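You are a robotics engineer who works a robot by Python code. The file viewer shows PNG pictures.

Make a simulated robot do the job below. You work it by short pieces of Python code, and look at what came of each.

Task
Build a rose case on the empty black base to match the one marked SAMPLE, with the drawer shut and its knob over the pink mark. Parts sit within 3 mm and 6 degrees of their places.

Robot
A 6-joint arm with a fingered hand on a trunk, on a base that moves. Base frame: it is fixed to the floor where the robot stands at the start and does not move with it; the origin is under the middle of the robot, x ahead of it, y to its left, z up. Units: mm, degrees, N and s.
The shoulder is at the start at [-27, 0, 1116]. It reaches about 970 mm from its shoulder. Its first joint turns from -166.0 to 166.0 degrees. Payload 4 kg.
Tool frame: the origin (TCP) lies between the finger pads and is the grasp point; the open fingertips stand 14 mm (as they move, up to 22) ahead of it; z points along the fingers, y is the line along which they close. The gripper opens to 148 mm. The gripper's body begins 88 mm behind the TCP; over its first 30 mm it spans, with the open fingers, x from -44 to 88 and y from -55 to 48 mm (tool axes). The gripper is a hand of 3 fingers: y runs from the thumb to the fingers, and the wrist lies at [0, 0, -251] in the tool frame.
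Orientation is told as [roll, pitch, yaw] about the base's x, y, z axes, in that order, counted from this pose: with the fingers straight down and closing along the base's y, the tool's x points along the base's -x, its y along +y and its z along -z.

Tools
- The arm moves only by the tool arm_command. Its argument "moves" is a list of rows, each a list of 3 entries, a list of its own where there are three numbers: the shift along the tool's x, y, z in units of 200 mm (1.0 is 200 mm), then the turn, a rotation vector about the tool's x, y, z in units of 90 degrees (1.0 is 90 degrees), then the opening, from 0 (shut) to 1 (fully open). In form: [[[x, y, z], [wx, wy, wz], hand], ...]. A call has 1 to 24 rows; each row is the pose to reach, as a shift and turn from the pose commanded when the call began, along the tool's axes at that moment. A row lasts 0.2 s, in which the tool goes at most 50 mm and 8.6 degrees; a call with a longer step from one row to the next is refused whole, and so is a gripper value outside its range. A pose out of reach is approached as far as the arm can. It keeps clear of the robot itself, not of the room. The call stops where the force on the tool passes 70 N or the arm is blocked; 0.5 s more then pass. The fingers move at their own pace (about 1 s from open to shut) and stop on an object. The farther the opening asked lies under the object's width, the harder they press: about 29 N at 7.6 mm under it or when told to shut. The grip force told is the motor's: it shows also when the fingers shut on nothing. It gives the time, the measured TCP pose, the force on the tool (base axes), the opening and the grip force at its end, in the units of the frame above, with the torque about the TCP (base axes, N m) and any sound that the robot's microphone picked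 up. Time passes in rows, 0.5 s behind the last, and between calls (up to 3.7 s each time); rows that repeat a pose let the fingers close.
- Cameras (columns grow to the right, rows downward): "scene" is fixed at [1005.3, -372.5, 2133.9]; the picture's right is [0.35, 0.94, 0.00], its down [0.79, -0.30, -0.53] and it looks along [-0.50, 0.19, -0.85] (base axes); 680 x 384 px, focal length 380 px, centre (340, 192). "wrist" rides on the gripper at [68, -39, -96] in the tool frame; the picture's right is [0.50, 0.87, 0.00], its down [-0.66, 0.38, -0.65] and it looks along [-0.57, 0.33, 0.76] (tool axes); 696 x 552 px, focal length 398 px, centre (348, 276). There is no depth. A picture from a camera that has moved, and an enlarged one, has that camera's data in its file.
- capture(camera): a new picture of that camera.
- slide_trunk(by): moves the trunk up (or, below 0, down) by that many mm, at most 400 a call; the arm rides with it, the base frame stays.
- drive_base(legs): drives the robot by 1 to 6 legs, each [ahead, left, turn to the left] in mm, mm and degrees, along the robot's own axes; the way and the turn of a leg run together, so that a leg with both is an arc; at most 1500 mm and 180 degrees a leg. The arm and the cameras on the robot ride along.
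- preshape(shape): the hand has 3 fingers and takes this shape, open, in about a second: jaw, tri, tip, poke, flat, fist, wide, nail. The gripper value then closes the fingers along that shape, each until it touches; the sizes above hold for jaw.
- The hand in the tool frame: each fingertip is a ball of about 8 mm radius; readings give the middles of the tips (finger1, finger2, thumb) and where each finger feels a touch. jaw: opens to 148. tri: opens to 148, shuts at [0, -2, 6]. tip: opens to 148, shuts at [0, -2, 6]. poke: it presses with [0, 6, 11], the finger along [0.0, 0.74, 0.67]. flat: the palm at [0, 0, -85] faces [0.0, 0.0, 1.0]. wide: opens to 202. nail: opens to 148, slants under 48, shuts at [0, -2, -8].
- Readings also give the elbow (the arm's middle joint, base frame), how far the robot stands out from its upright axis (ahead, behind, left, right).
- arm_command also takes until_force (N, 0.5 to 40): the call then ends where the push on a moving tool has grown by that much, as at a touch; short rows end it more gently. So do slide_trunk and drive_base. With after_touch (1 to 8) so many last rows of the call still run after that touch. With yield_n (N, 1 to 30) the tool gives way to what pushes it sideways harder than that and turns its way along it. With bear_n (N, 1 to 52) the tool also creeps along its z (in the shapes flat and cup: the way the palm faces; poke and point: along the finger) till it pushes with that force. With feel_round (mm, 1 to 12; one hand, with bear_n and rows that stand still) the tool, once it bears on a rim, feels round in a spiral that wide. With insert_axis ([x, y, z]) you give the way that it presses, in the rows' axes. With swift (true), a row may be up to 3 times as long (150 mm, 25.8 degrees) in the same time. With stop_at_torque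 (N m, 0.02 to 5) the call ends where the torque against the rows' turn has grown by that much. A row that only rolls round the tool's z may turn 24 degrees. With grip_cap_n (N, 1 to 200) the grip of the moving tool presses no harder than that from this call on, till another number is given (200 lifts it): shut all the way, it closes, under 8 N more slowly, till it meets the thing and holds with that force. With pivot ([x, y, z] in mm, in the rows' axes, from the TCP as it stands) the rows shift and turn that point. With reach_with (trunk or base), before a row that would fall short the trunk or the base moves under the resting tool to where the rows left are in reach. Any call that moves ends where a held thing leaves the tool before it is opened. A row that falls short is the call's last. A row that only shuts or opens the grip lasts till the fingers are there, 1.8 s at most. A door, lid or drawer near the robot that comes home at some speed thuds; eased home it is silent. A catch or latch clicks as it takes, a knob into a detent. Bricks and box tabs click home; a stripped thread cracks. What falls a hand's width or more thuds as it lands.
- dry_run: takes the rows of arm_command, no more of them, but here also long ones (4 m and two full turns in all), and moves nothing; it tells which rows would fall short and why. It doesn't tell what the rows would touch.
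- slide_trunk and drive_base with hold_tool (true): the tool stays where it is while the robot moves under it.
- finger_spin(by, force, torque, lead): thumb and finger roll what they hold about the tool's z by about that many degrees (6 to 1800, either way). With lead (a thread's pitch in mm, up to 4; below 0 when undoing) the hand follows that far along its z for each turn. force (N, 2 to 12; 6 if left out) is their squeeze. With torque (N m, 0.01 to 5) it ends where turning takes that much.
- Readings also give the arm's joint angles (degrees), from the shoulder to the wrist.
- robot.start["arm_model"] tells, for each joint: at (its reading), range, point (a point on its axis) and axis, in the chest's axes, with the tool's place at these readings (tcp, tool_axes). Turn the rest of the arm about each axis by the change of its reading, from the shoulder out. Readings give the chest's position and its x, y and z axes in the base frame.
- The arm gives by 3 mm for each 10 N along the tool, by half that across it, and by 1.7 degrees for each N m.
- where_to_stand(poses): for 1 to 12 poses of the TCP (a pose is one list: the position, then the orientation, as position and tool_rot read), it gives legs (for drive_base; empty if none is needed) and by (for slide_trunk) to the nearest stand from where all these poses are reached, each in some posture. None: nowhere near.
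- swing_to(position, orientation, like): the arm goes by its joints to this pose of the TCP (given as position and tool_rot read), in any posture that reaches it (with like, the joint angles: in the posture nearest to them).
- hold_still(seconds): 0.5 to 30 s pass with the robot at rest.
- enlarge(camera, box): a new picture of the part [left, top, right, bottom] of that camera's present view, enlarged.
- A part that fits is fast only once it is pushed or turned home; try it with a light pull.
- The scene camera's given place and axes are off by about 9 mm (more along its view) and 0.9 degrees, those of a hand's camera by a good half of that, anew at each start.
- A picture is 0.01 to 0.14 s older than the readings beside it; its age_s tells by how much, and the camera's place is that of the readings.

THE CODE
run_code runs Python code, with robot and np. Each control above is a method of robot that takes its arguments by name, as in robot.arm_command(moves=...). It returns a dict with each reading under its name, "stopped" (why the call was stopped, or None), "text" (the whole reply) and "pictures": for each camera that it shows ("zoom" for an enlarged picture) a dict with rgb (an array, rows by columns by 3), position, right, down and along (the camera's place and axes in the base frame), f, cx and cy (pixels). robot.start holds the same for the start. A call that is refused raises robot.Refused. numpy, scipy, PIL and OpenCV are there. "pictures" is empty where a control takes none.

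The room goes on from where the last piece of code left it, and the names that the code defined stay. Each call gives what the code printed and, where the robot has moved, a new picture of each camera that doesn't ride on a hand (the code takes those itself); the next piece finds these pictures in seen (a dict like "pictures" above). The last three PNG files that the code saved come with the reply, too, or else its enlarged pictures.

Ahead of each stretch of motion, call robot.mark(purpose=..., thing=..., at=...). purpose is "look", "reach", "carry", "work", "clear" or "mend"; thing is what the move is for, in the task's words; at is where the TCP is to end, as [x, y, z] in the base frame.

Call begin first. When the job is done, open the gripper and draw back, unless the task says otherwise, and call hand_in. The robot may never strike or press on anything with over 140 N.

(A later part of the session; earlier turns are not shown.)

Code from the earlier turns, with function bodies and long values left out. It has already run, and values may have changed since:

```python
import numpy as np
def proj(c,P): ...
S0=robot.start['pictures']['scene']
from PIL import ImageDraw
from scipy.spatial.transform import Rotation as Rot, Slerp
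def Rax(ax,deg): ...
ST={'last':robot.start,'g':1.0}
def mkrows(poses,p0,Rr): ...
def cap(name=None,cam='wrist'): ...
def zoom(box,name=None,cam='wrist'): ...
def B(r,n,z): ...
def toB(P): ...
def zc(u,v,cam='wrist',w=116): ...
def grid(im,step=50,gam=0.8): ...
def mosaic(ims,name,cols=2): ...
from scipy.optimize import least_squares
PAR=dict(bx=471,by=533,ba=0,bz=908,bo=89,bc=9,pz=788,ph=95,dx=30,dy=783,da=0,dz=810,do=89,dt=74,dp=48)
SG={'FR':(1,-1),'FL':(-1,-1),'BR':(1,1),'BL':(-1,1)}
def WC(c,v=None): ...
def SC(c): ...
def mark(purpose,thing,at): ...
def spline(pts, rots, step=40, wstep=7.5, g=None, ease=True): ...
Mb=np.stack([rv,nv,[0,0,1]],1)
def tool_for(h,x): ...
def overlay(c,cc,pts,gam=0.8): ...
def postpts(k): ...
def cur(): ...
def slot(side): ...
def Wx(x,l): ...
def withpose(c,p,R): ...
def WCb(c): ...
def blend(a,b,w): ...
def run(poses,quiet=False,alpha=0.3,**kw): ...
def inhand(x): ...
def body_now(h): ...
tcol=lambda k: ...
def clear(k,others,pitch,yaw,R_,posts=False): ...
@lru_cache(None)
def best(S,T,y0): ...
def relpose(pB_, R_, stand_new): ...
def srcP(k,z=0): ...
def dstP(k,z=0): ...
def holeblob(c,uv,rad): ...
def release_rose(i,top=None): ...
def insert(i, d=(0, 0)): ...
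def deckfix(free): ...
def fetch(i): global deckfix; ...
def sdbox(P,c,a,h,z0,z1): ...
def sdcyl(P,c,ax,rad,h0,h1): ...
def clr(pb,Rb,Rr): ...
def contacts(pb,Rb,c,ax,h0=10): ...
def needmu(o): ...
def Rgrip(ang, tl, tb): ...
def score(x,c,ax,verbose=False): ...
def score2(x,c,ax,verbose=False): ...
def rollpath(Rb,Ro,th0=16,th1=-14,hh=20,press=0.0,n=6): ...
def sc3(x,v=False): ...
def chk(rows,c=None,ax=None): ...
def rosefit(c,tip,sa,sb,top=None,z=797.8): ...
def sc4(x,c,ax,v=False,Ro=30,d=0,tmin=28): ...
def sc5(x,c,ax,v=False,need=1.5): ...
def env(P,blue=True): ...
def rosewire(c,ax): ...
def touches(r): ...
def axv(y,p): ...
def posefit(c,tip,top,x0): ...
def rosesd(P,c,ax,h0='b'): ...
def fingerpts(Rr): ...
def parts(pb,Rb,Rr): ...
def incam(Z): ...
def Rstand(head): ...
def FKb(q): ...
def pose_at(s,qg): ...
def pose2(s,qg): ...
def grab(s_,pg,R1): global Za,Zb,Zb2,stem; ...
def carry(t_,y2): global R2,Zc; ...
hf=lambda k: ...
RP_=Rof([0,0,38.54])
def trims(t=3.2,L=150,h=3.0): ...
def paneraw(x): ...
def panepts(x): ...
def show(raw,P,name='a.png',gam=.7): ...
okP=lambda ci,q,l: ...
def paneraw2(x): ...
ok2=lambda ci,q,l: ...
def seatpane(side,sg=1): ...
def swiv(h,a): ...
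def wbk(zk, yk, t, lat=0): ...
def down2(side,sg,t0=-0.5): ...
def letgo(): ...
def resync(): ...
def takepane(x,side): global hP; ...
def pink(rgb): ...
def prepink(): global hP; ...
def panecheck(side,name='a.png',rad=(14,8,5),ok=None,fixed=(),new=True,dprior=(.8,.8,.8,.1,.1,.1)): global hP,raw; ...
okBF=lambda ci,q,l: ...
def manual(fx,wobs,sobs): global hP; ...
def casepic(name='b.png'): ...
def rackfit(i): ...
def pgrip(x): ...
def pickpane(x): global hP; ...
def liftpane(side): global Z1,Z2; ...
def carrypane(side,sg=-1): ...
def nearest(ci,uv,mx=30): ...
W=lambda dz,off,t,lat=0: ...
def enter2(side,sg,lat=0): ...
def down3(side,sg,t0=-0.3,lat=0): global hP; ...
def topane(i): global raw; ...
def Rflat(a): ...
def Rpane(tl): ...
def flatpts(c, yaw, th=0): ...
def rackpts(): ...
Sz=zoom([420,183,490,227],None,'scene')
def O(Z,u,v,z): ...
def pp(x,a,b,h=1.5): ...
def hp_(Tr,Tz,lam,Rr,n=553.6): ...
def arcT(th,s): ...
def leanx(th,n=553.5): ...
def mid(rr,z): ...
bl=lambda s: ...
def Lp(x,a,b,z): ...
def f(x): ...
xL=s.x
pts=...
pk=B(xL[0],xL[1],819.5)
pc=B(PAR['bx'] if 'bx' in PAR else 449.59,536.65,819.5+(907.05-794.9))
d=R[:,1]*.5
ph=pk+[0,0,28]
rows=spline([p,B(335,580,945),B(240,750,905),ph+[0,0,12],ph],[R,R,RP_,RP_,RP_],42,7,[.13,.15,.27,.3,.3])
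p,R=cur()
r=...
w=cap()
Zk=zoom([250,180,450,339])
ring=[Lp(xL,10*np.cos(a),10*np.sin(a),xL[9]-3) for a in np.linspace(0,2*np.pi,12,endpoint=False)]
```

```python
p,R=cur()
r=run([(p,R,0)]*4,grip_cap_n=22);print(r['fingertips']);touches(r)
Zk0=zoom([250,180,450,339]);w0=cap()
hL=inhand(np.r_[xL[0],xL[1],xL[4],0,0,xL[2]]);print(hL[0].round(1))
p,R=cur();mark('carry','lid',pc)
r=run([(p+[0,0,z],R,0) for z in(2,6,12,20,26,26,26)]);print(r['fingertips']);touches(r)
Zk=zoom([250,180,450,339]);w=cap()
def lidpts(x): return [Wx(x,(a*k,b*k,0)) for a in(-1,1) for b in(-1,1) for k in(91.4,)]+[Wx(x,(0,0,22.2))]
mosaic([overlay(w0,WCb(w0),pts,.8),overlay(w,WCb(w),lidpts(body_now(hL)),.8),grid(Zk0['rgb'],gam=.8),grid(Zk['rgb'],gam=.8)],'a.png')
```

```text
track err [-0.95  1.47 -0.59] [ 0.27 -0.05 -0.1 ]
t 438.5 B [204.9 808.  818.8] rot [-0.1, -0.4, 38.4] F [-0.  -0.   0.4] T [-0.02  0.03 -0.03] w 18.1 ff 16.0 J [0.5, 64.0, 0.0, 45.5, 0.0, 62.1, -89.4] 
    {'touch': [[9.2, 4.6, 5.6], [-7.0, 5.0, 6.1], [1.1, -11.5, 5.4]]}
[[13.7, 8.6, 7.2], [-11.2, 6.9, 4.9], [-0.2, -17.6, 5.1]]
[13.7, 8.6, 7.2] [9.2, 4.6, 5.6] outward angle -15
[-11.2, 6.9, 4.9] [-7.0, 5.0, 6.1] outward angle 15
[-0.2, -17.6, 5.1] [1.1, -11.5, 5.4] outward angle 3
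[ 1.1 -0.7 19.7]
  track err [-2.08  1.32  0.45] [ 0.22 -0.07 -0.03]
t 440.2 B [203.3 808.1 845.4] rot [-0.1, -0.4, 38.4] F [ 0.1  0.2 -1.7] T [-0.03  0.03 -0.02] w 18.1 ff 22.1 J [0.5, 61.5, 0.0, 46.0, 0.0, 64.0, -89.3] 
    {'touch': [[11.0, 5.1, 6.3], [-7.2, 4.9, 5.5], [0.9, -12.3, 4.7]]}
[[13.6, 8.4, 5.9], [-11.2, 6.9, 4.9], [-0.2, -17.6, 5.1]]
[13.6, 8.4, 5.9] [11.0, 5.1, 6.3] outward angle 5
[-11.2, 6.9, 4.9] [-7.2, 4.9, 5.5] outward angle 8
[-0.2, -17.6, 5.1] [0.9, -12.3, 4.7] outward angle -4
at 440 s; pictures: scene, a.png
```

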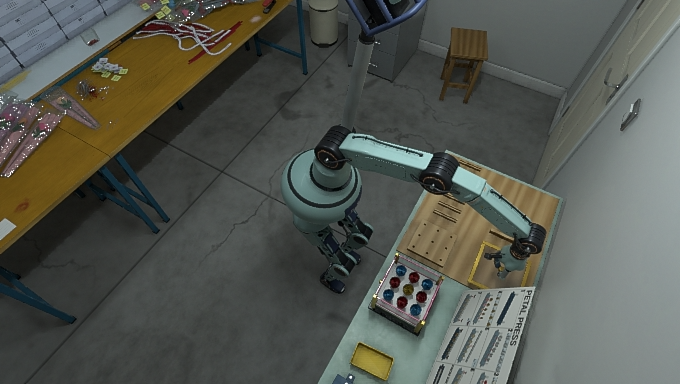

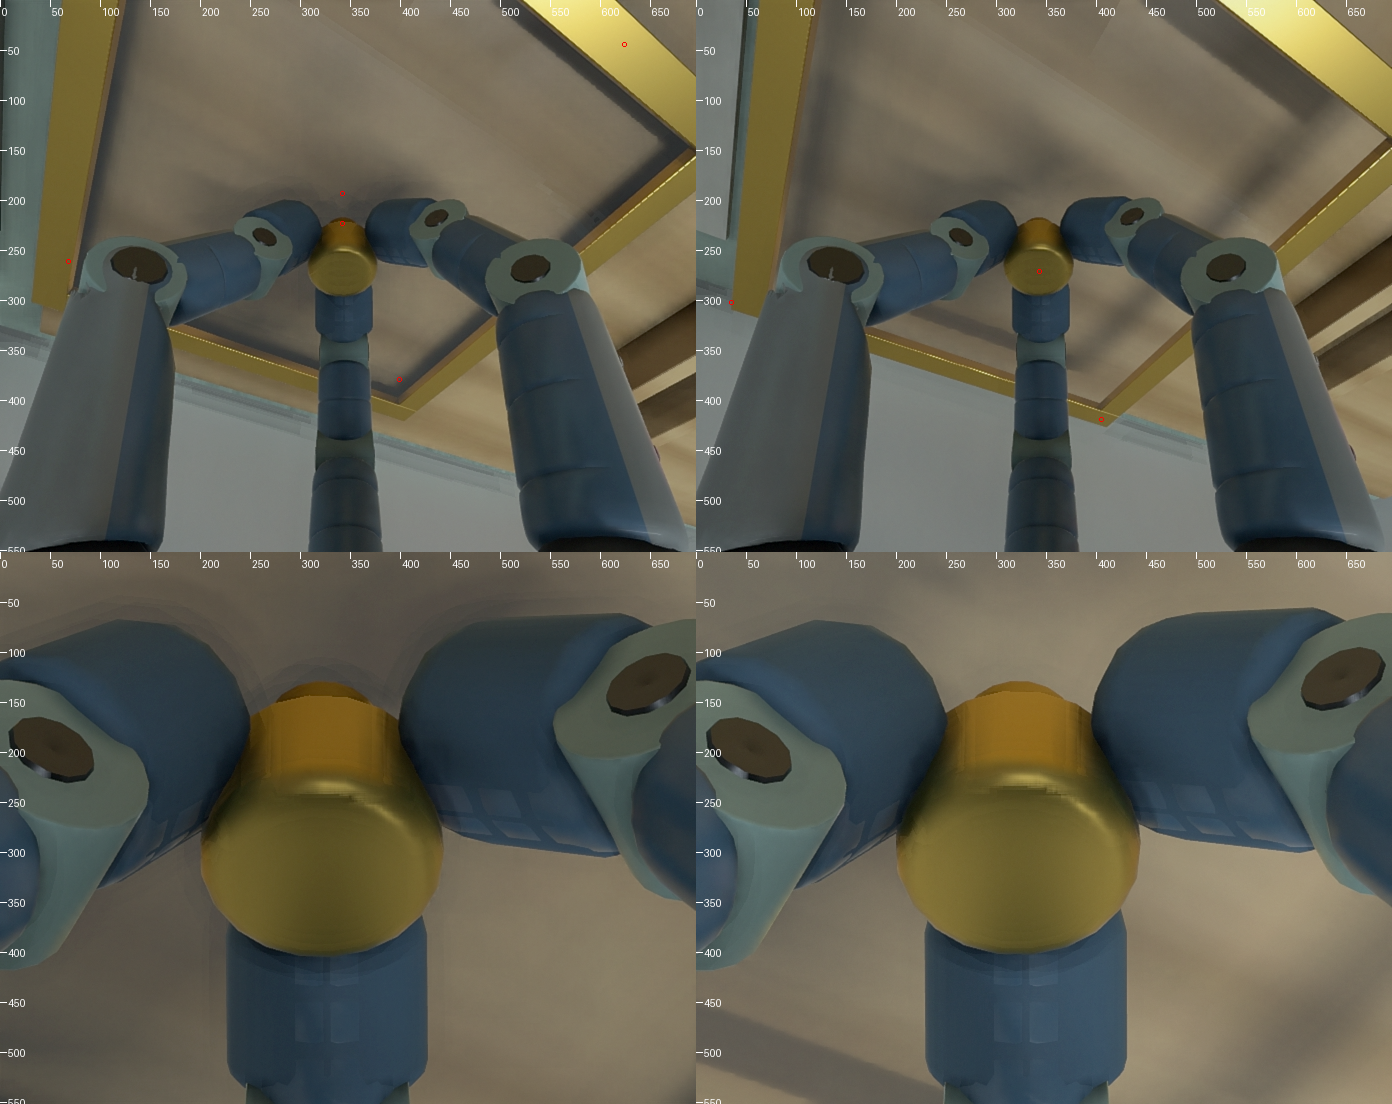

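```python
ZL=zoom([455,238,545,298],None,'scene');Wa=zc(405,415,w=116);Wb=zc(640,140,w=116);Wc=zc(58,290,w=116);Wd=zc(100,40,w=116);We=zc(570,40,w=116)
mosaic([grid(z['rgb'],gam=.8) for z in(Wa,Wb,Wc,Wd,We,ZL)],'a.png')
```

```text
at 440 s; pictures: a.png
```

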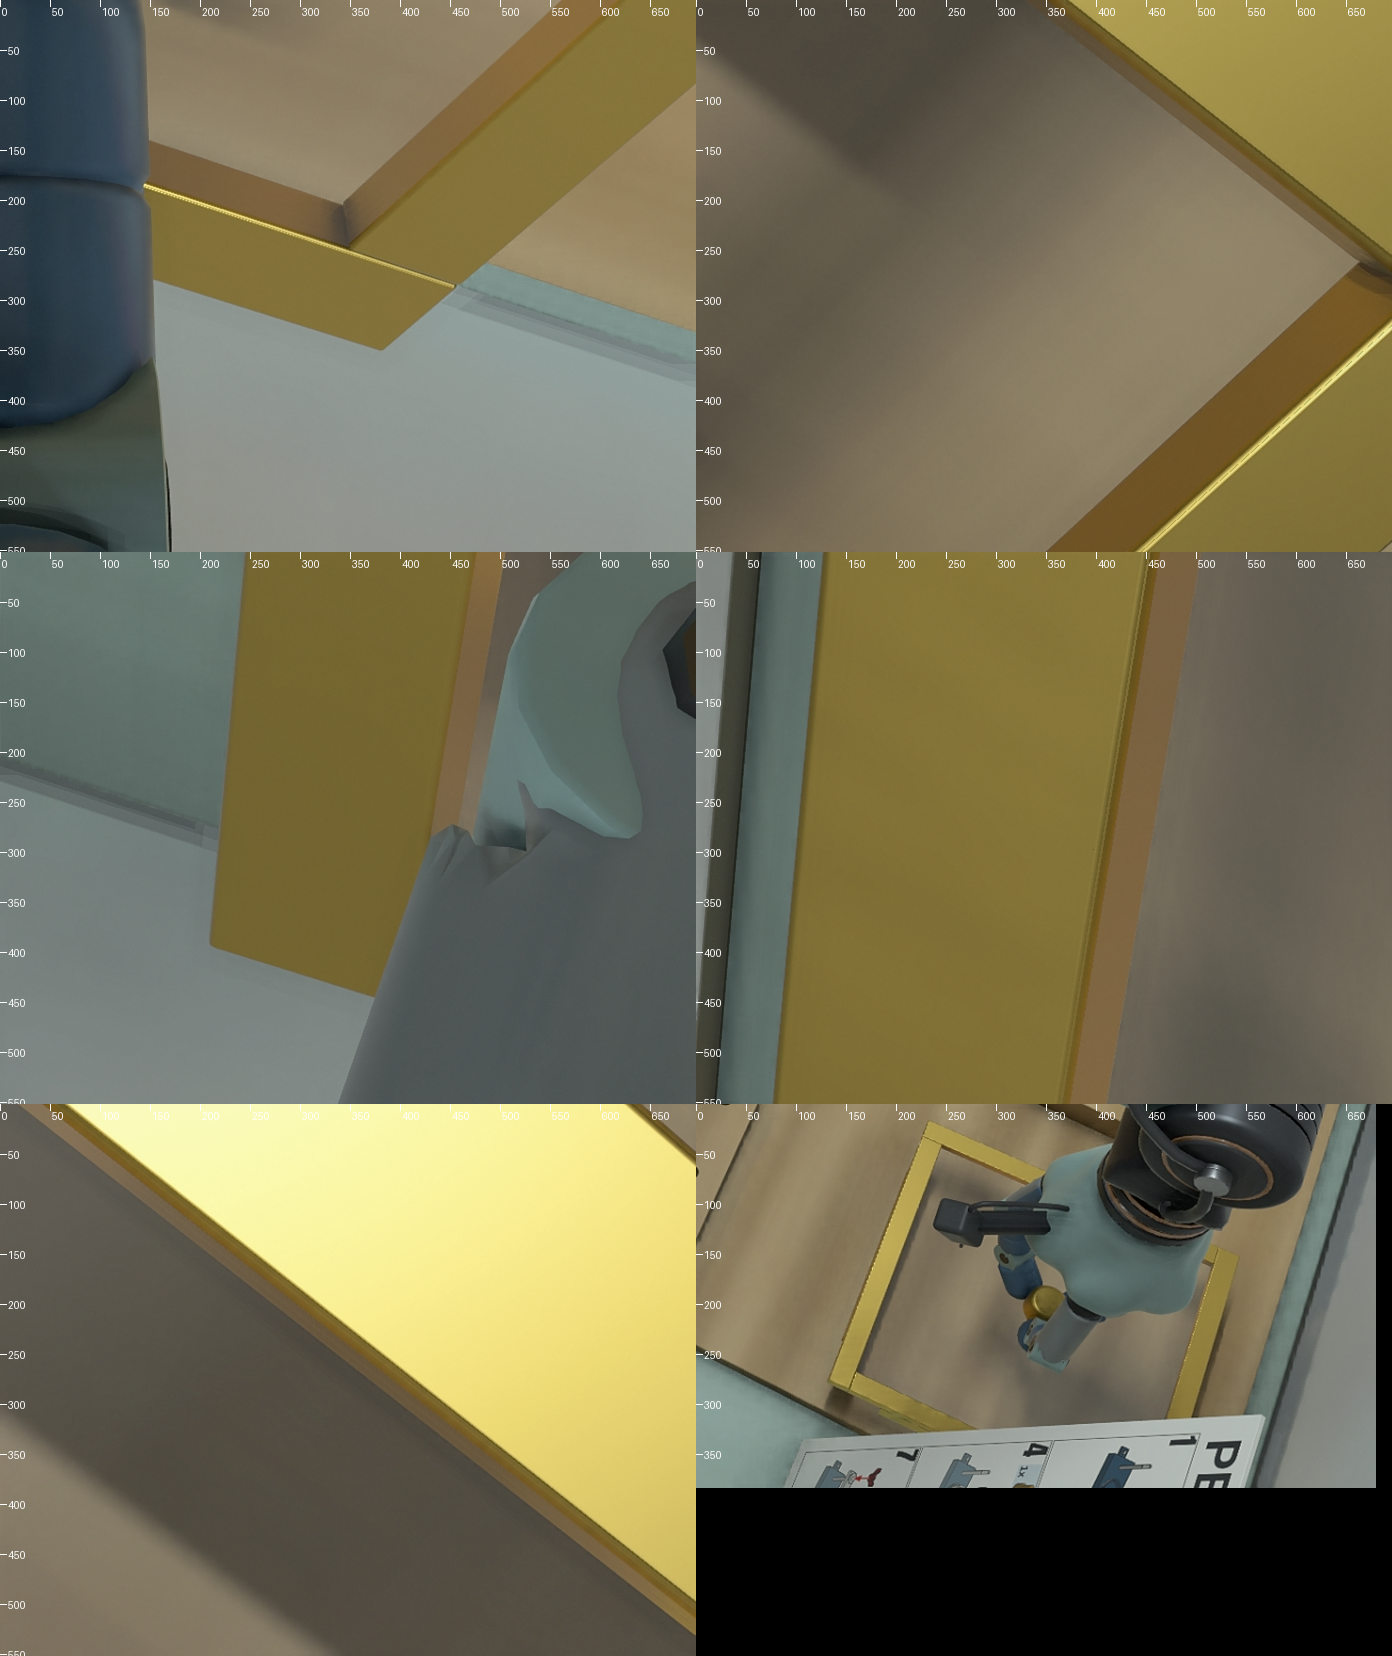

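```python
raw=[('w',Wa),('w',Wb),('w',Wc),('w',Wd),('w',We),('s',ZL)]
p0,R0_=cur();T=lambda y:(p0+Mb@y[6:9],Rot.from_rotvec(np.radians(Mb@y[9:12])).as_matrix()@R0_)
y0=np.r_[body_now(hL),np.zeros(6),91.4,80,4.7]
def f(y):
    a,b,t=y[12:];cs=[WC(withpose(c,*T(y))) if k=='w' else SC(c) for k,c in raw]
    P=[(0,(-a,a,0),(382,351)),(0,(-b,b,0),(349,248)),(0,(-b,b,-t),(344,204)),(1,(-b,-b,-t),(664,261)),(2,(a,a,0),(209,392)),(5,(-a,-a,0),(231,18)),(5,(-a,a,0),(543,153)),(5,(a,-a,0),(134,277))]
    Ls=[(3,(a,-20,0),(a,40,0),[(127,0),(78,551)]),(3,(b,-20,0),(b,40,0),[(454,0),(370,551)]),(4,(-60,-b,0),(0,-b,0),[(62,0),(696,498)]),(4,(-60,-a,0),(0,-a,0),[(628,0)])]
    o=[(proj(cs[i],Wx(y,l))-uv)/(3 if i<5 else 1.5) for i,l,uv in P]
    for i,l1,l2,us in Ls:
        A=proj(cs[i],Wx(y,l1));d=proj(cs[i],Wx(y,l2))-A;d/=np.linalg.norm(d)
        o.append([(d[0]*(u[1]-A[1])-d[1]*(u[0]-A[0]))/5 for u in us])
    return np.r_[np.concatenate(o),(y-y0)/np.r_[2,2,2,3,3,3,1.5,1.5,1.5,.2,.2,.2,.5,3,.5]]
s=least_squares(f,y0);y=s.x;print(y.round(2));print(s.fun.round(1));ST['cmd']=T(y);hL=inhand(y[:6]);LA,LB,LT=y[12:];print(hL[0].round(1),np.degrees(Rot.from_matrix(hL[1]@(RP_.T@Mb@Rax([0,0,1],xL[2])).T).as_rotvec()).round(1))
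```

```text
[205.65 806.88 826.72   1.6    0.76  -0.34  -0.36   0.5   -0.26   0.01
  -0.02   0.07  91.47  79.95   4.63]
[-0.1 -0.6 -0.5  0.7 -1.  -0.1  0.6 -0.9  0.1  0.6  0.7 -0.1 -0.3  0.1
 -0.6  0.1  0.7  0.3  0.3 -0.7  0.6  1.2 -1.   0.   0.1  0.5  0.5  0.3
  0.4 -0.2  0.3 -0.2  0.1 -0.1  0.4  0.1 -0.  -0.1]
[ 1.4 -1.  18.4] [-0.8 -1.3 -1.1]
at 440 s; pictures: none, as the robot has not moved
```

```python
ZT=PAR['bz']+LT
def lidpose(dz,dr_=0,dn=0,da=0): return tool_for(hL,np.r_[PAR['bx']+dr_,PAR['by']+dn,ZT+dz,0,0,PAR['ba']+da])
ph,Rh=lidpose(15);p,R=cur();print(toB(ph))
bl=lambda s:blend((p,R),(p,Rh),s)[1]
rows=spline([p,B(206,785,880),B(232,700,940),B(320,610,966),B(420,550,963),ph+[0,0,4],ph],[R,bl(.2),bl(.6),Rh,Rh,Rh,Rh],30,6,[0]*7)
e=np.linspace(-92,92,24);V=np.array([(a,b,-12.1) for a in e for b in(-92,92)]+[(b,a,-12.1) for a in e for b in(-92,92)])
mn=[env((Mb.T@(a_[:,None]+b_@(hL[0][:,None]+hL[1]@V.T))).T,False).min() for a_,b_,_ in rows]
print('lid clearance',np.round(mn).astype(int));assert min(mn)>5
r=run(rows);print(r['fingertips']);touches(r);resync()
w=cap();Sz=zoom([358,245,458,345],None,'scene')
mosaic([overlay(w,WCb(w),lidpts(body_now(hL))+[q for k in SG for q in postpts(k)],.8),grid(Sz['rgb'],gam=.8)],'a.png')
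```

```text
[448.35 538.51 945.07]
lid clearance [12 19 16 12  5  0 20 18 24 36 49 41 32 27 24 17  8]
Traceback (most recent call last):
  File "code242", line 8, in <module>
    print('lid clearance',np.round(mn).astype(int));assert min(mn)>5
                                                           ^^^^^^^^^
AssertionError
at 440 s; pictures: none, as the robot has not moved
```

```python
rows=spline([p,B(202,785,880),B(203,700,936),B(250,635,960),B(340,580,966),B(425,547,961),ph+[0,0,4],ph],[R,bl(.2),bl(.6),Rh,Rh,Rh,Rh,Rh],30,6,[0]*8)
mn=[env((Mb.T@(a_[:,None]+b_@(hL[0][:,None]+hL[1]@V.T))).T,False).min() for a_,b_,_ in rows]
print('lid clearance',np.round(mn).astype(int));assert min(mn)>5
r=run(rows);print(r['fingertips']);touches(r);resync()
w=cap();Sz=zoom([358,245,458,345],None,'scene')
mosaic([overlay(w,WCb(w),lidpts(body_now(hL))+[q for k in SG for q in postpts(k)],.8),grid(Sz['rgb'],gam=.8)],'a.png')
```

```text
lid clearance [12 22 23 25 26 20 26 41 29 25 31 42 34 29 26 23 16  8]
  track err [ 0.31  2.24 -0.98] [ 0.01  0.26 -0.04]
t 444.1 B [449.1 540.3 943.7] rot [-0.6, 1.3, 37.6] F [-0.3  0.8 -2.4] T [-0.01 -0.01 -0.02] w 18.1 ff 21.5 J [30.9, 25.0, 0.0, 103.3, 4.2, 45.7, -121.5] 
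    {'touch': [[11.1, 5.6, 5.8], [-6.7, 4.7, 4.8], [1.3, -11.4, 5.9]]}
[[13.6, 8.4, 5.9], [-10.4, 6.9, 4.9], [-0.2, -17.6, 5.1]]
[13.6, 8.4, 5.9] [11.1, 5.6, 5.8] outward angle -2
[-10.4, 6.9, 4.9] [-6.7, 4.7, 4.8] outward angle -1
[-0.2, -17.6, 5.1] [1.3, -11.4, 5.9] outward angle 7
at 444 s; pictures: scene, a.png
```

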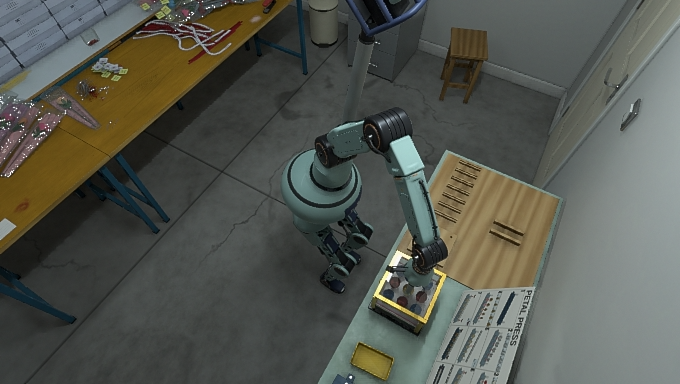

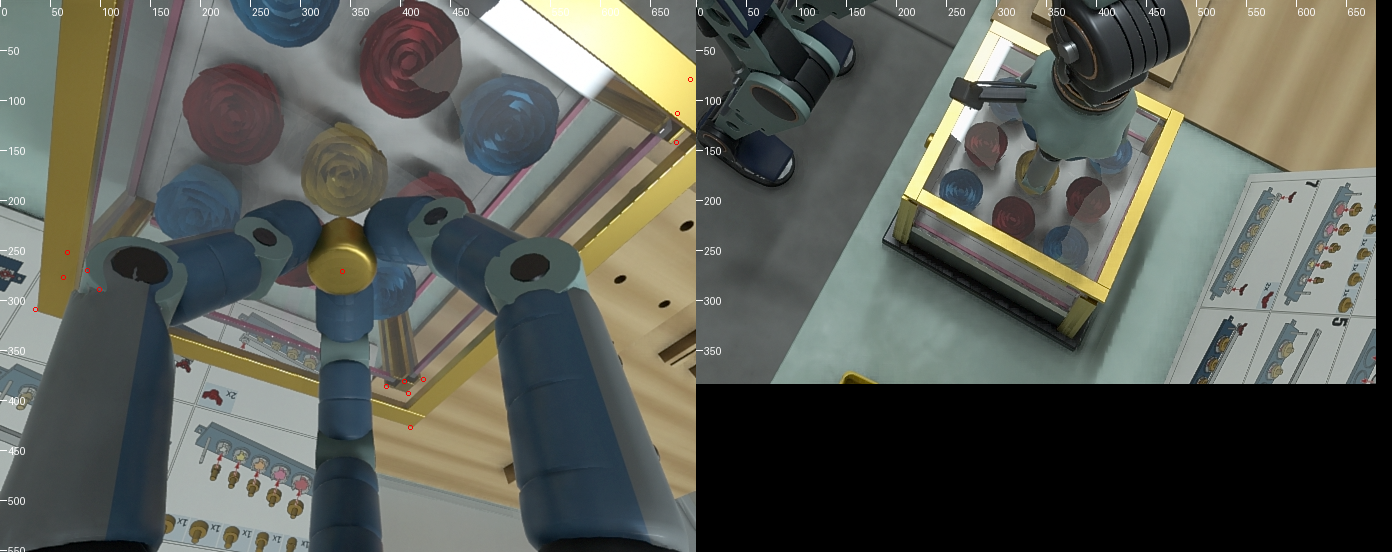

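```python
def lidraw():
    x=body_now(hL);S=SC(S0);w=WCb(cap())
    raw=[('w',zc(*proj(w,Wx(x,(-82,82,-6))),w=116)),('w',zc(640,125,w=116)),('w',zc(62,280,w=116)),('w',zc(100,40,w=116))]
    for a,b in((-1,-1),(-1,1),(1,-1),(1,1)): raw.append(('s',zc(*proj(S,Wx(x,(a*84,b*84,-10))),'scene',w=36)))
    return raw
def lidshow(raw,x):
    ims=[]
    for k,c in raw:
        cc=WC(withpose(c,*cur())) if k=='w' else SC(c)
        I=grid(c['rgb'],gam=.9);d=ImageDraw.Draw(I)
        for h,z in((LA,0),(LB,0)):
            e=np.linspace(-h,h,20)
            for L_ in([(t,-h,z) for t in e],[(t,h,z) for t in e],[(-h,t,z) for t in e],[(h,t,z) for t in e]):
                d.line([tuple(proj(cc,Wx(x,l))) for l in L_],fill=(255,0,255))
        for kk in SG:
            for P in postpts(kk):
                if (P-cc['position'])@cc['along']>10:
                    u,v=proj(cc,P);d.ellipse([u-2,v-2,u+2,v+2],outline=(0,255,255))
        ims.append(I)
    mosaic(ims[:4],'a.png');mosaic(ims[4:],'b.png')
raw=lidraw();lidshow(raw,body_now(hL))
```

```text
at 444 s; pictures: a.png, b.png
```

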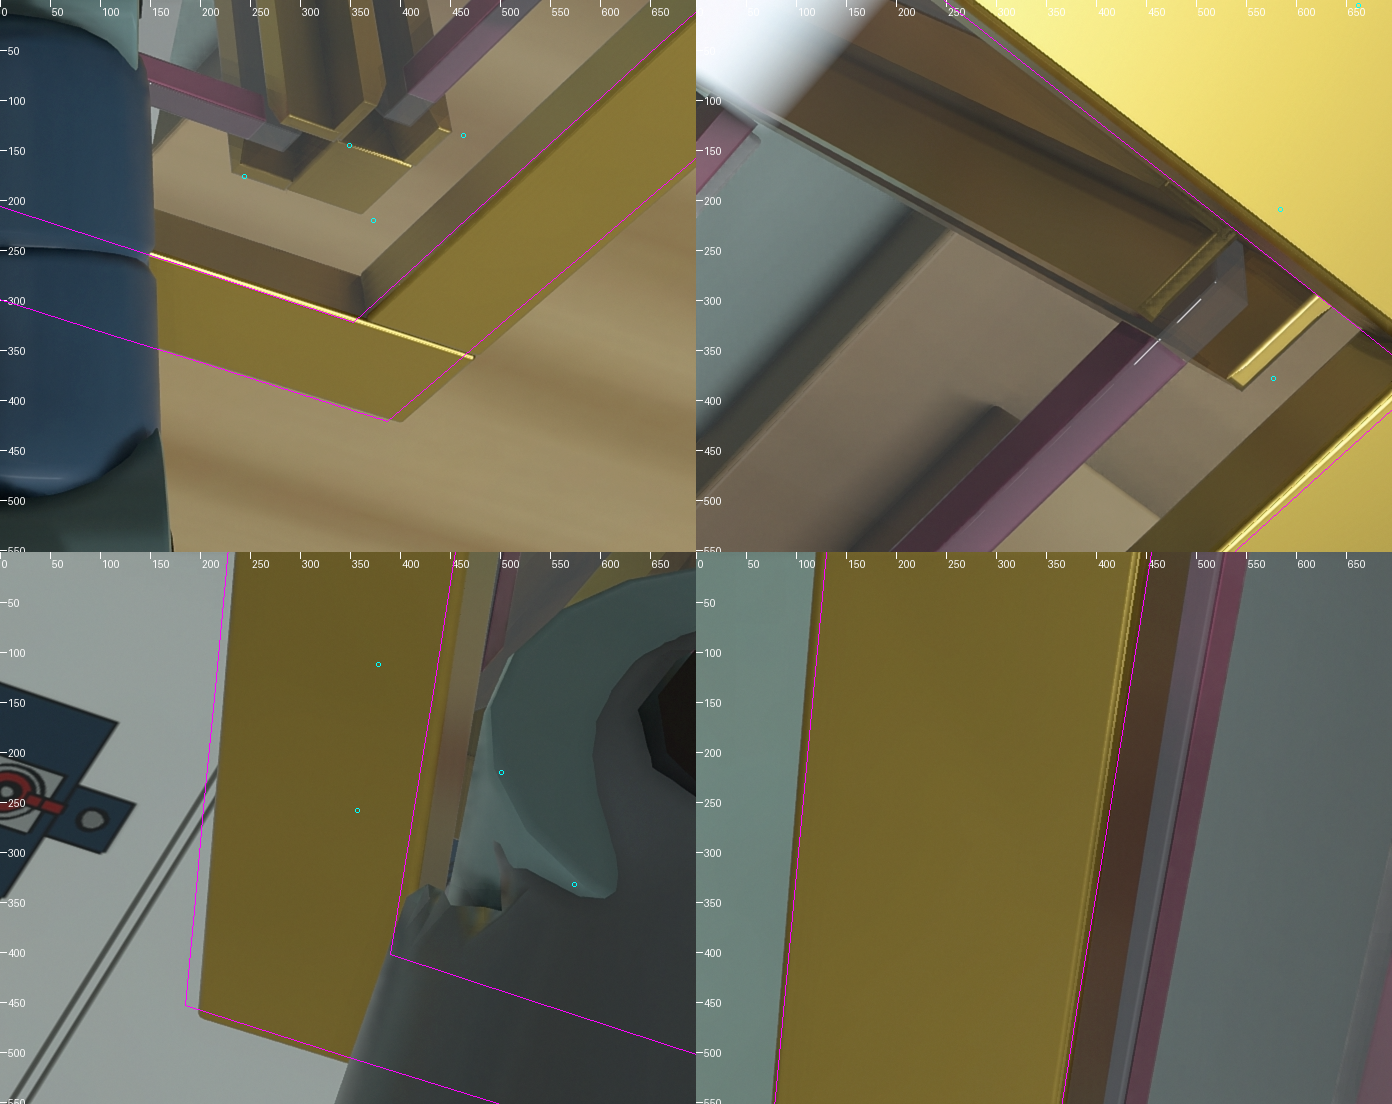

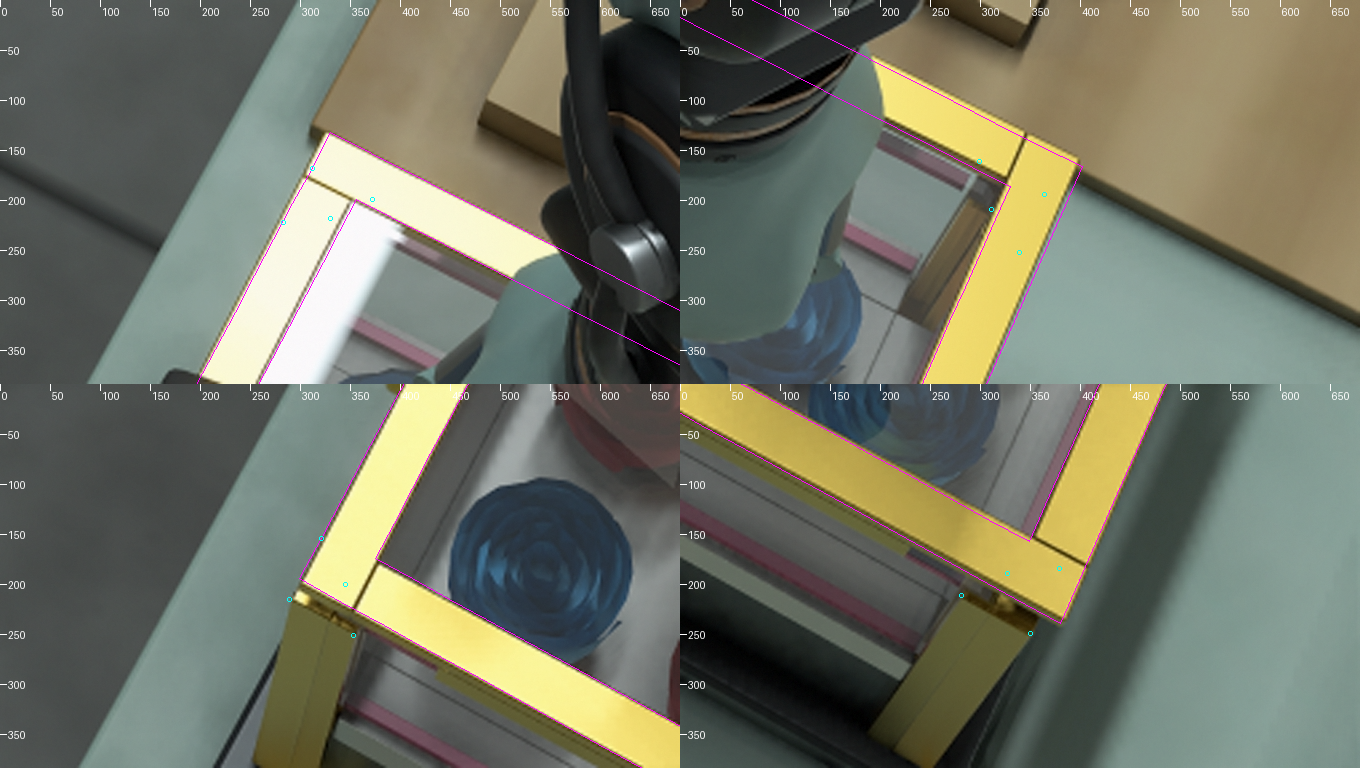

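```python
def lidfit(P,Ls,FX):
    global hL
    p0,R0_=cur();T=lambda y:(p0+Mb@y[6:9],Rot.from_rotvec(np.radians(Mb@y[9:12])).as_matrix()@R0_);y0=np.r_[body_now(hL),np.zeros(6)]
    def f(y):
        cs=[WC(withpose(c,*T(y))) if k=='w' else SC(c) for k,c in raw]
        o=[(proj(cs[i],Wx(y,l))-uv)/(3 if i<4 else 2) for i,l,uv in P]+[(proj(cs[i],Q)-uv)/3 for i,Q,uv in FX]
        for i,l1,l2,us in Ls:
            A=proj(cs[i],Wx(y,l1));d=proj(cs[i],Wx(y,l2))-A;d/=np.linalg.norm(d)
            o.append([(d[0]*(u[1]-A[1])-d[1]*(u[0]-A[0]))/5 for u in us])
        return np.r_[np.concatenate(o),(y-y0)/np.r_[3,3,3,3,3,3,1.5,1.5,1.5,.2,.2,.2]]
    s=least_squares(f,y0);y=s.x;print('res',s.fun.round(1));ST['cmd']=T(y);hL=inhand(y[:6])
    print('lid offset',(y[:6]-[PAR['bx'],PAR['by'],ZT,0,0,PAR['ba']]).round(2),'tool corr',y[6:].round(2),'in hand',hL[0].round(1));return y[:6]
a,b,t=LA,LB,LT
FX=[nearest(0,(362,214)),nearest(0,(232,173)),nearest(0,(452,131)),nearest(1,(547,390),40)]
P=[(0,(-a,a,0),(402,423)),(0,(-b,b,0),(367,319)),(0,(-b,b,-t),(361,277)),(1,(-b,-b,-t),(668,329)),(2,(a,a,0),(198,465)),(4,(-a,-a,0),(327,131)),(5,(-a,a,0),(400,160)),(6,(a,-a,0),(301,199)),(7,(a,a,0),(384,236))]
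Ls=[(3,(a,-20,0),(a,40,0),[(119,0),(75,551)]),(3,(b,-20,0),(b,40,0),[(445,0),(362,551)]),(1,(-60,-b,0),(0,-b,0),[(278,0),(696,322)]),(1,(-b,-70,0),(-b,0,0),[(526,551),(696,395)])]
x=lidfit(P,Ls,FX)
print([ (s_,(np.array(slot(s_))-[PAR['bx'],PAR['by']]).round(1)) for s_ in 'LRBF'])
```

```text
post pt [374. 220.] (362, 214)
post pt [244. 176.] (232, 173)
post pt [464. 136.] (452, 131)
post pt [578. 378.] (547, 390)
res [-0.5 -0.6 -0.8  0.9 -0.9 -0.6  0.9 -0.3 -0.2  0.2 -2.4 -0.5 -1.4 -1.9
 -0.8  0.   0.5 -0.6  0.4  0.7  0.7 -0.2  0.2  0.3  0.6 -1.7  0.5  0.3
 -0.1 -0.   1.3  1.3 -0.  -0.1 -0.  -0.2  0.3 -0.   0.1  0.2 -0.1 -0.5
  0.6 -0.4  0.6  0.7]
lid offset [ 0.15  1.53 14.94 -0.04  0.47  0.64] tool corr [-0.18 -0.7   0.88 -0.08  0.12  0.13] in hand [ 1.4 -1.2 18.4]
[('L', array([-86.2,   2.1])), ('R', array([86.2, -2.1])), ('B', array([ 2.1, 86.2])), ('F', array([ -2.1, -86.2]))]
at 444 s; pictures: none, as the robot has not moved
```

```python
tg=lidpose(8);mark('carry','lid',lidpose(0)[0])
r=run([(*blend(cur(),tg,.5),0),(*blend(cur(),tg,.85),0),(*tg,0)],alpha=0)
raw=lidraw();lidshow(raw,body_now(hL))
```

```text
track err [ 0.08 -0.2  -0.79] [ 0.37 -0.13  0.05]
t 444.9 B [448.5 537.9 936.5] rot [-1.1, 1.0, 37.0] F [-0.2  0.4 -1.8] T [-0.01 -0.02  0.01] w 18.1 ff 22.0 J [30.8, 25.2, 0.0, 104.5, 3.9, 43.8, -120.8] 
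    {'touch': [[11.2, 5.1, 6.1], [-6.4, 4.2, 4.9], [1.4, -11.8, 5.8]]}
at 445 s; pictures: scene, a.png, b.png
```

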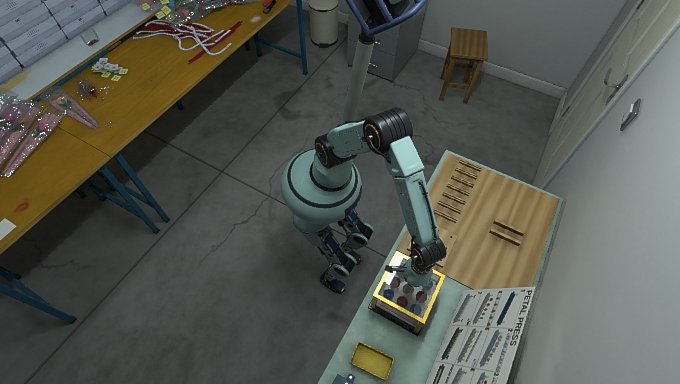

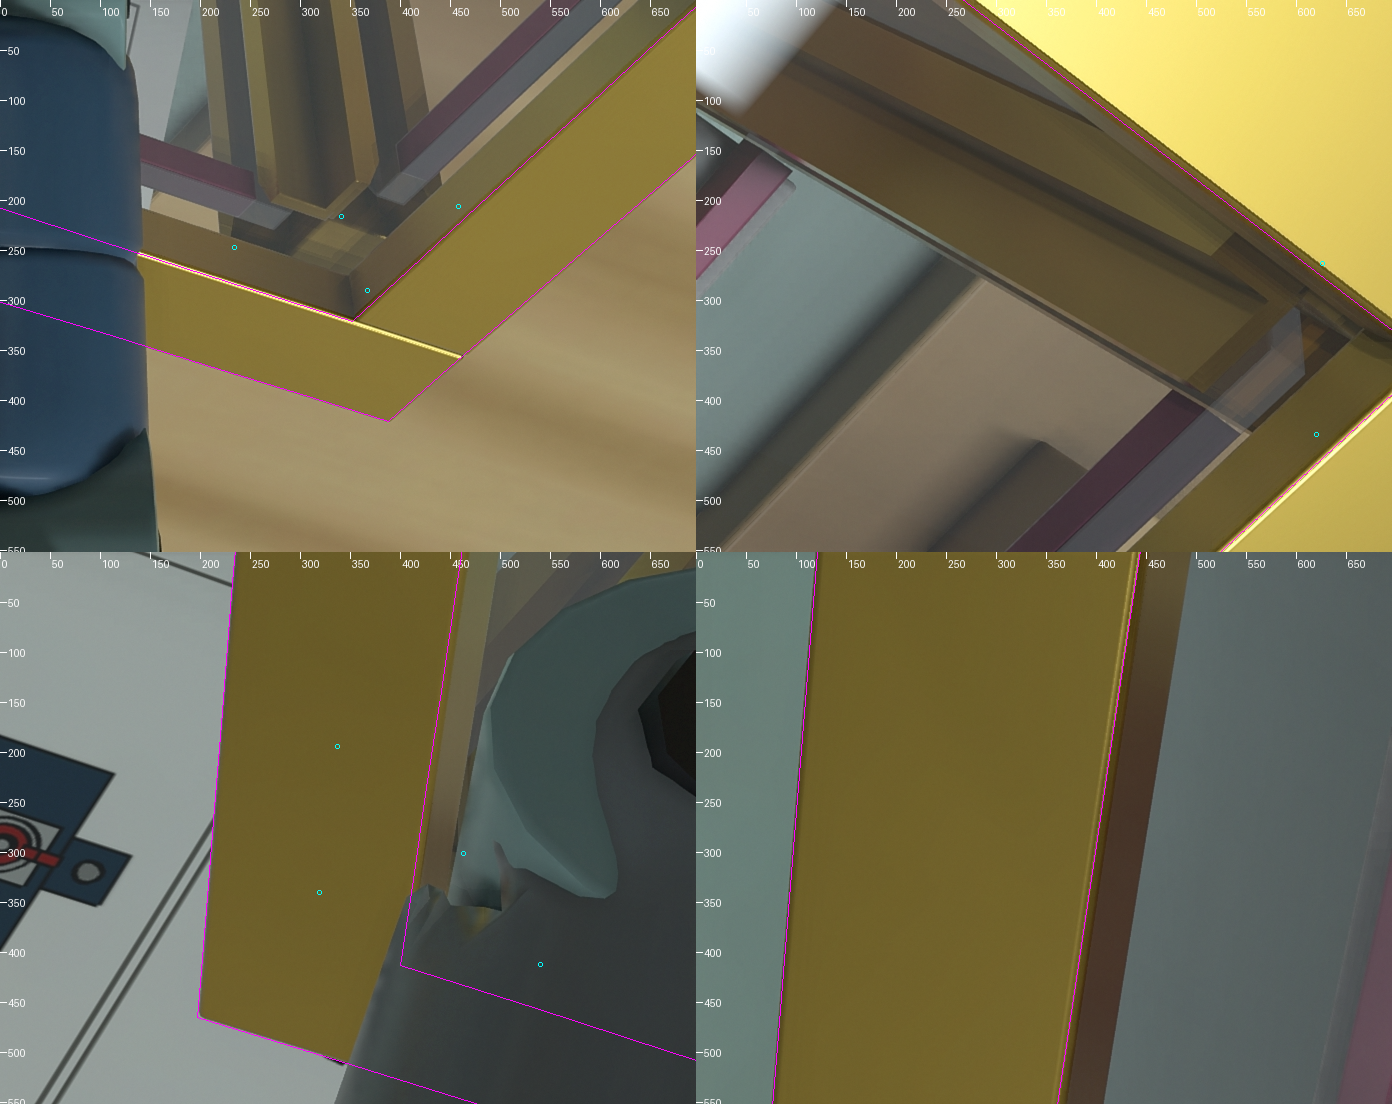

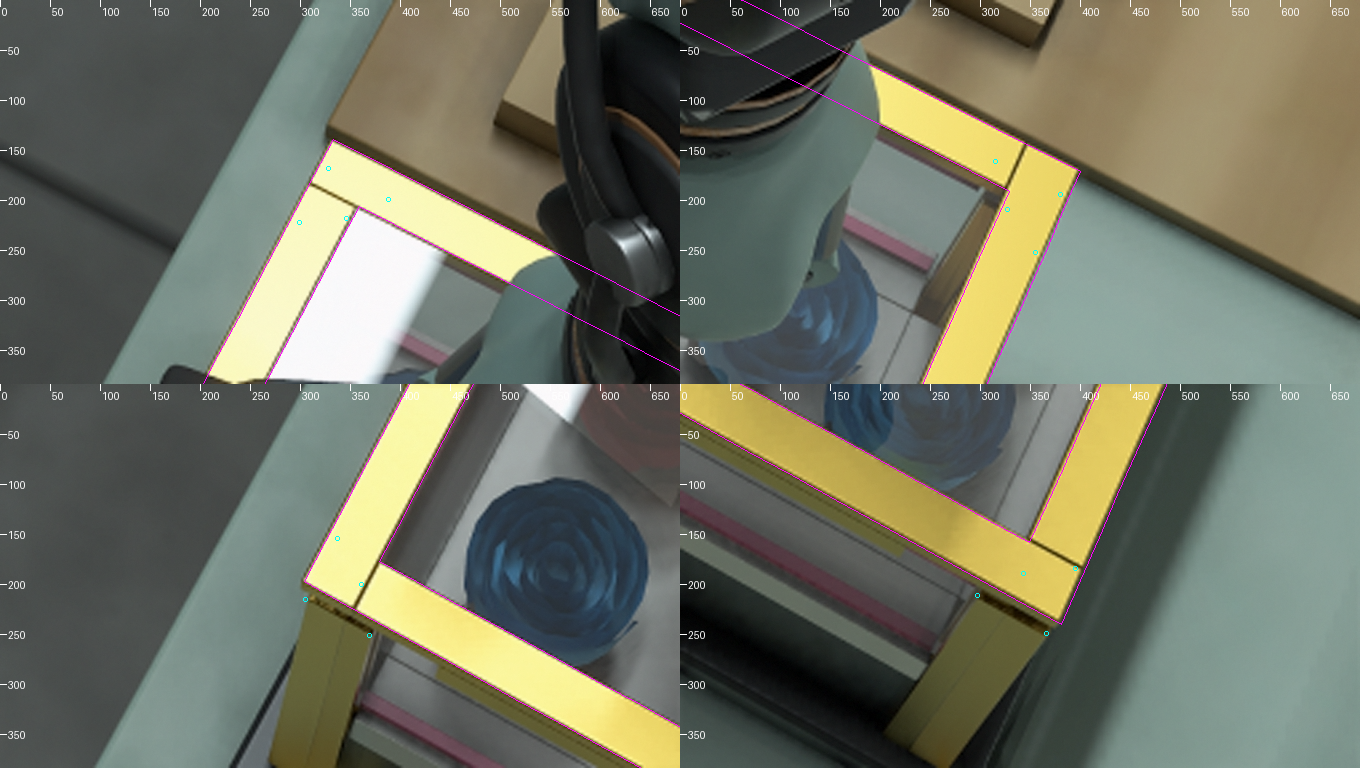

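```python
r=run([(*lidpose(z,.5,.1),0) for z in(6.5,5,3.5,2,.5,-1,-2.2)],until_force=5,alpha=0)
print((body_now(hL)-[PAR['bx'],PAR['by'],ZT,0,0,PAR['ba']]).round(2))
raw=lidraw();lidshow(raw,np.r_[PAR['bx'],PAR['by'],ZT,0,0,PAR['ba']])
```

```text
t 447.0 B [448.9 538.2 929.1] rot [-1.1, 1.0, 37.0] F [ 0.3  0.2 -0.1] T [-0.04 -0.    0.  ] w 18.1 ff 22.0 J [30.7, 26.1, 0.0, 104.5, 3.9, 42.9, -120.8] STOP stopped in row 7: the force on the tool changed by as much as was asked; the commanded pose now lies on the row's line, as far along as the tool got
    {'touch': [[11.4, 5.4, 6.2], [-7.0, 4.3, 5.3], [1.5, -12.8, 5.8]]}
[ 1.2   0.18 -0.6   0.36 -0.18  0.05]
at 447 s; pictures: scene, a.png, b.png
```

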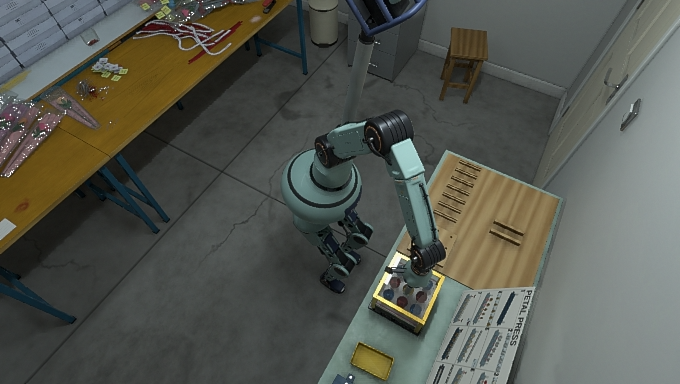

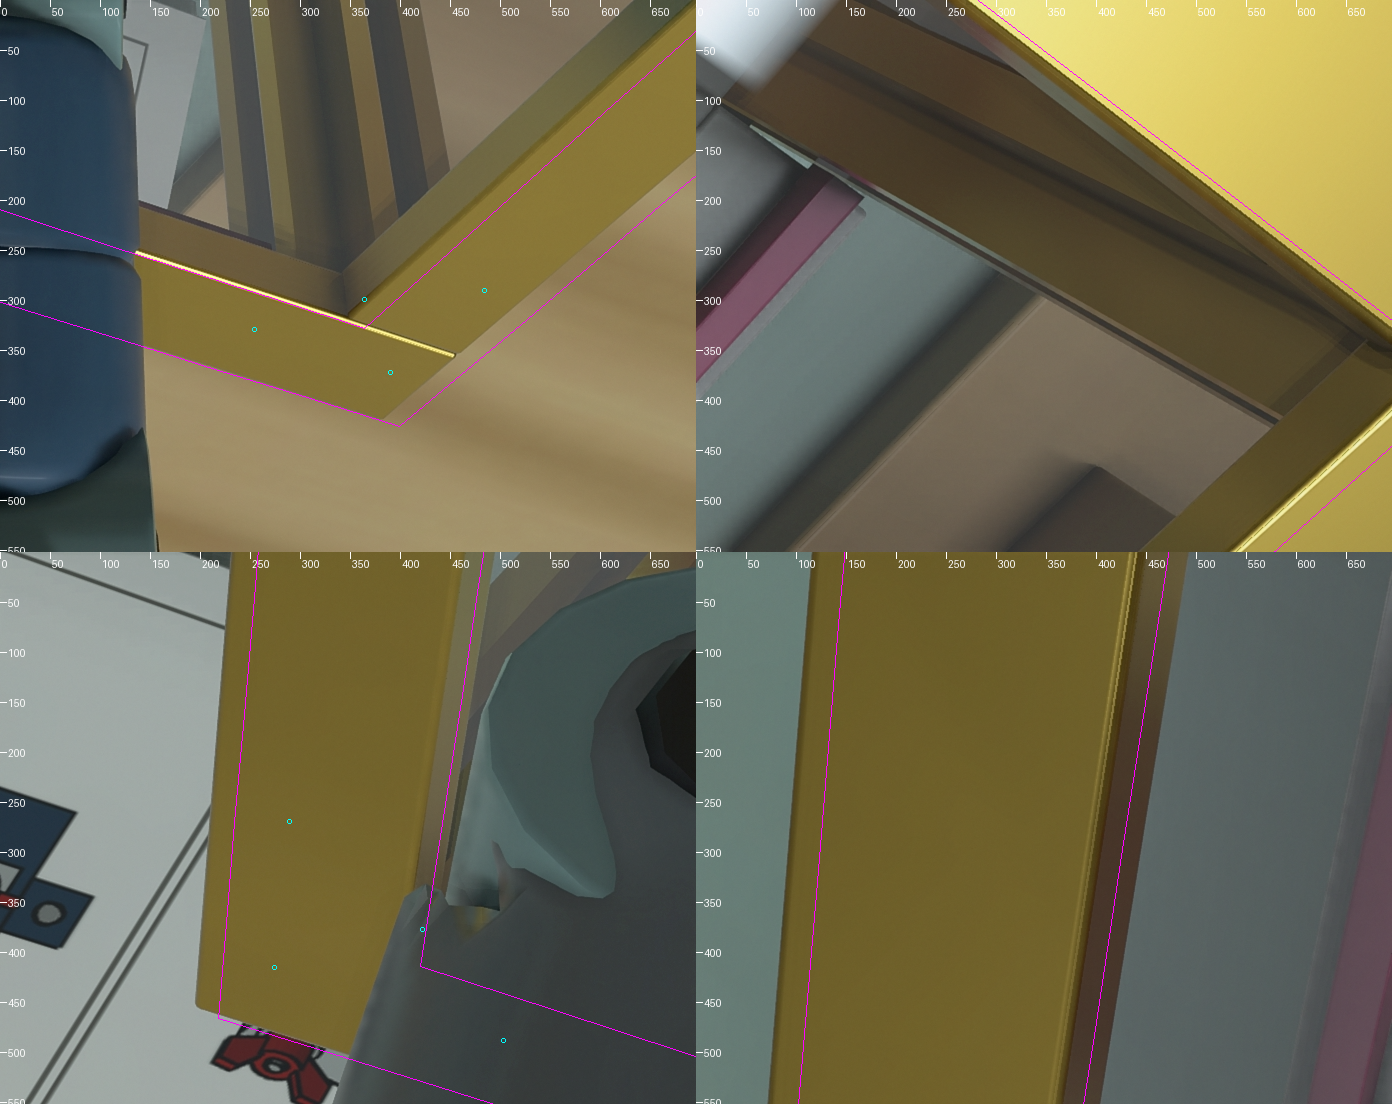

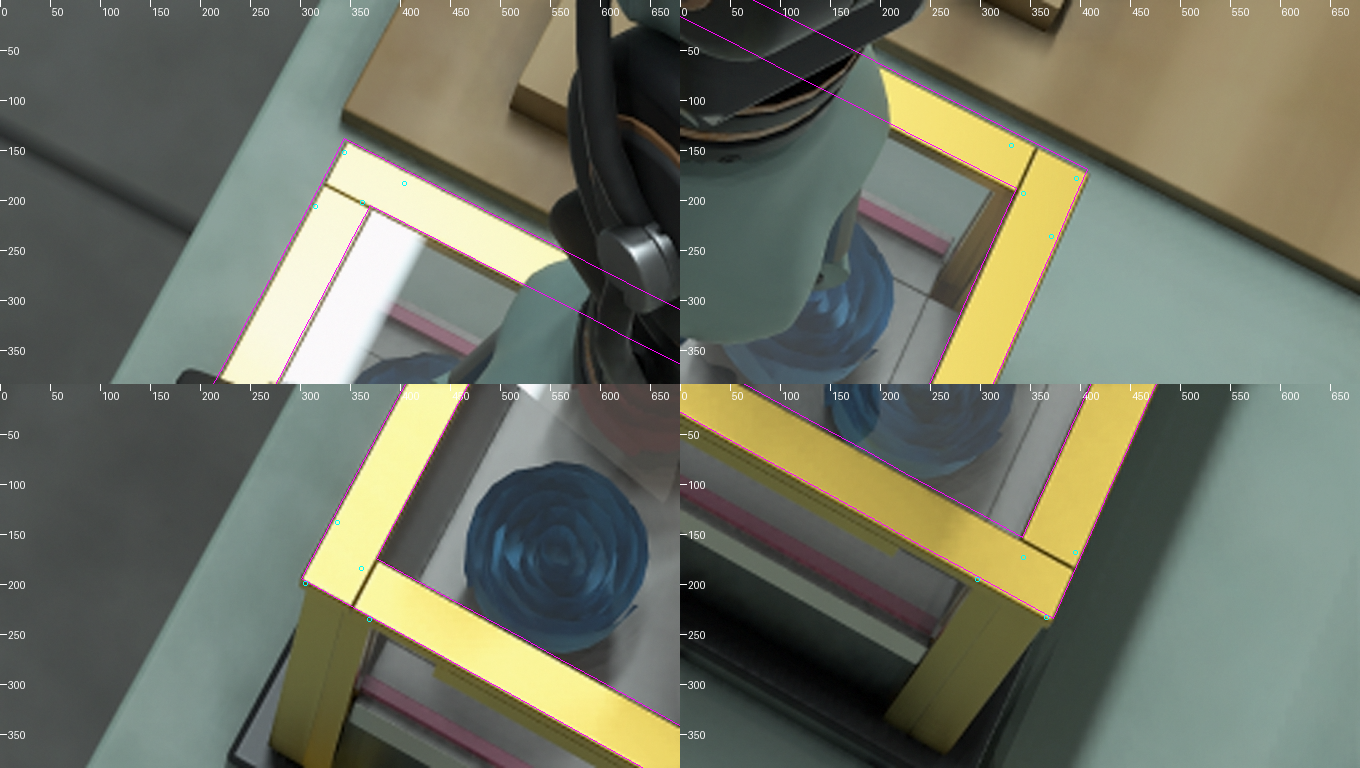

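```python
p,R=cur();pe=B(330,470,1050);mark('clear','lid',pe)
rows=[(p,R,.2),(p,R,.3),(p+[0,0,3],R,.34)]
rows+=spline([p+[0,0,3],p+[0,0,40],B(410,515,1020),pe],[R,R,RP_,RP_],36,7,[.34,.5,.85,1.0])
r=run(rows);resync()
w=cap();S1=zoom([350,240,470,350],None,'scene');S2=zoom([362,252,452,342],None,'scene')
mosaic([grid(w['rgb'],gam=.8)],'a.png')
x=np.r_[PAR['bx'],PAR['by'],ZT,0,0,PAR['ba']];S=SC(S0);ims=[]
for a,b in((-1,-1),(-1,1),(1,-1),(1,1)):
    Z=zc(*proj(S,Wx(x,(a*60,b*60,-30))),'scene',w=70);ims.append(overlay(Z,SC(Z),lidpts(x),.8))
mosaic(ims,'b.png')
```

```text
track err [-0.54 -0.21  0.94] [-0.43 -0.11 -0.12]
t 450.5 B [ 329.6  469.8 1051.5] rot [-0.1, 0.4, 38.5] F [ 0.1  0.  -0.5] T [-0.01 -0.02  0.01] w 148.1 ff 0.1 J [22.2, -0.1, 0.0, 120.4, 3.5, 52.6, -112.9]
at 451 s; pictures: scene, a.png, b.png
```

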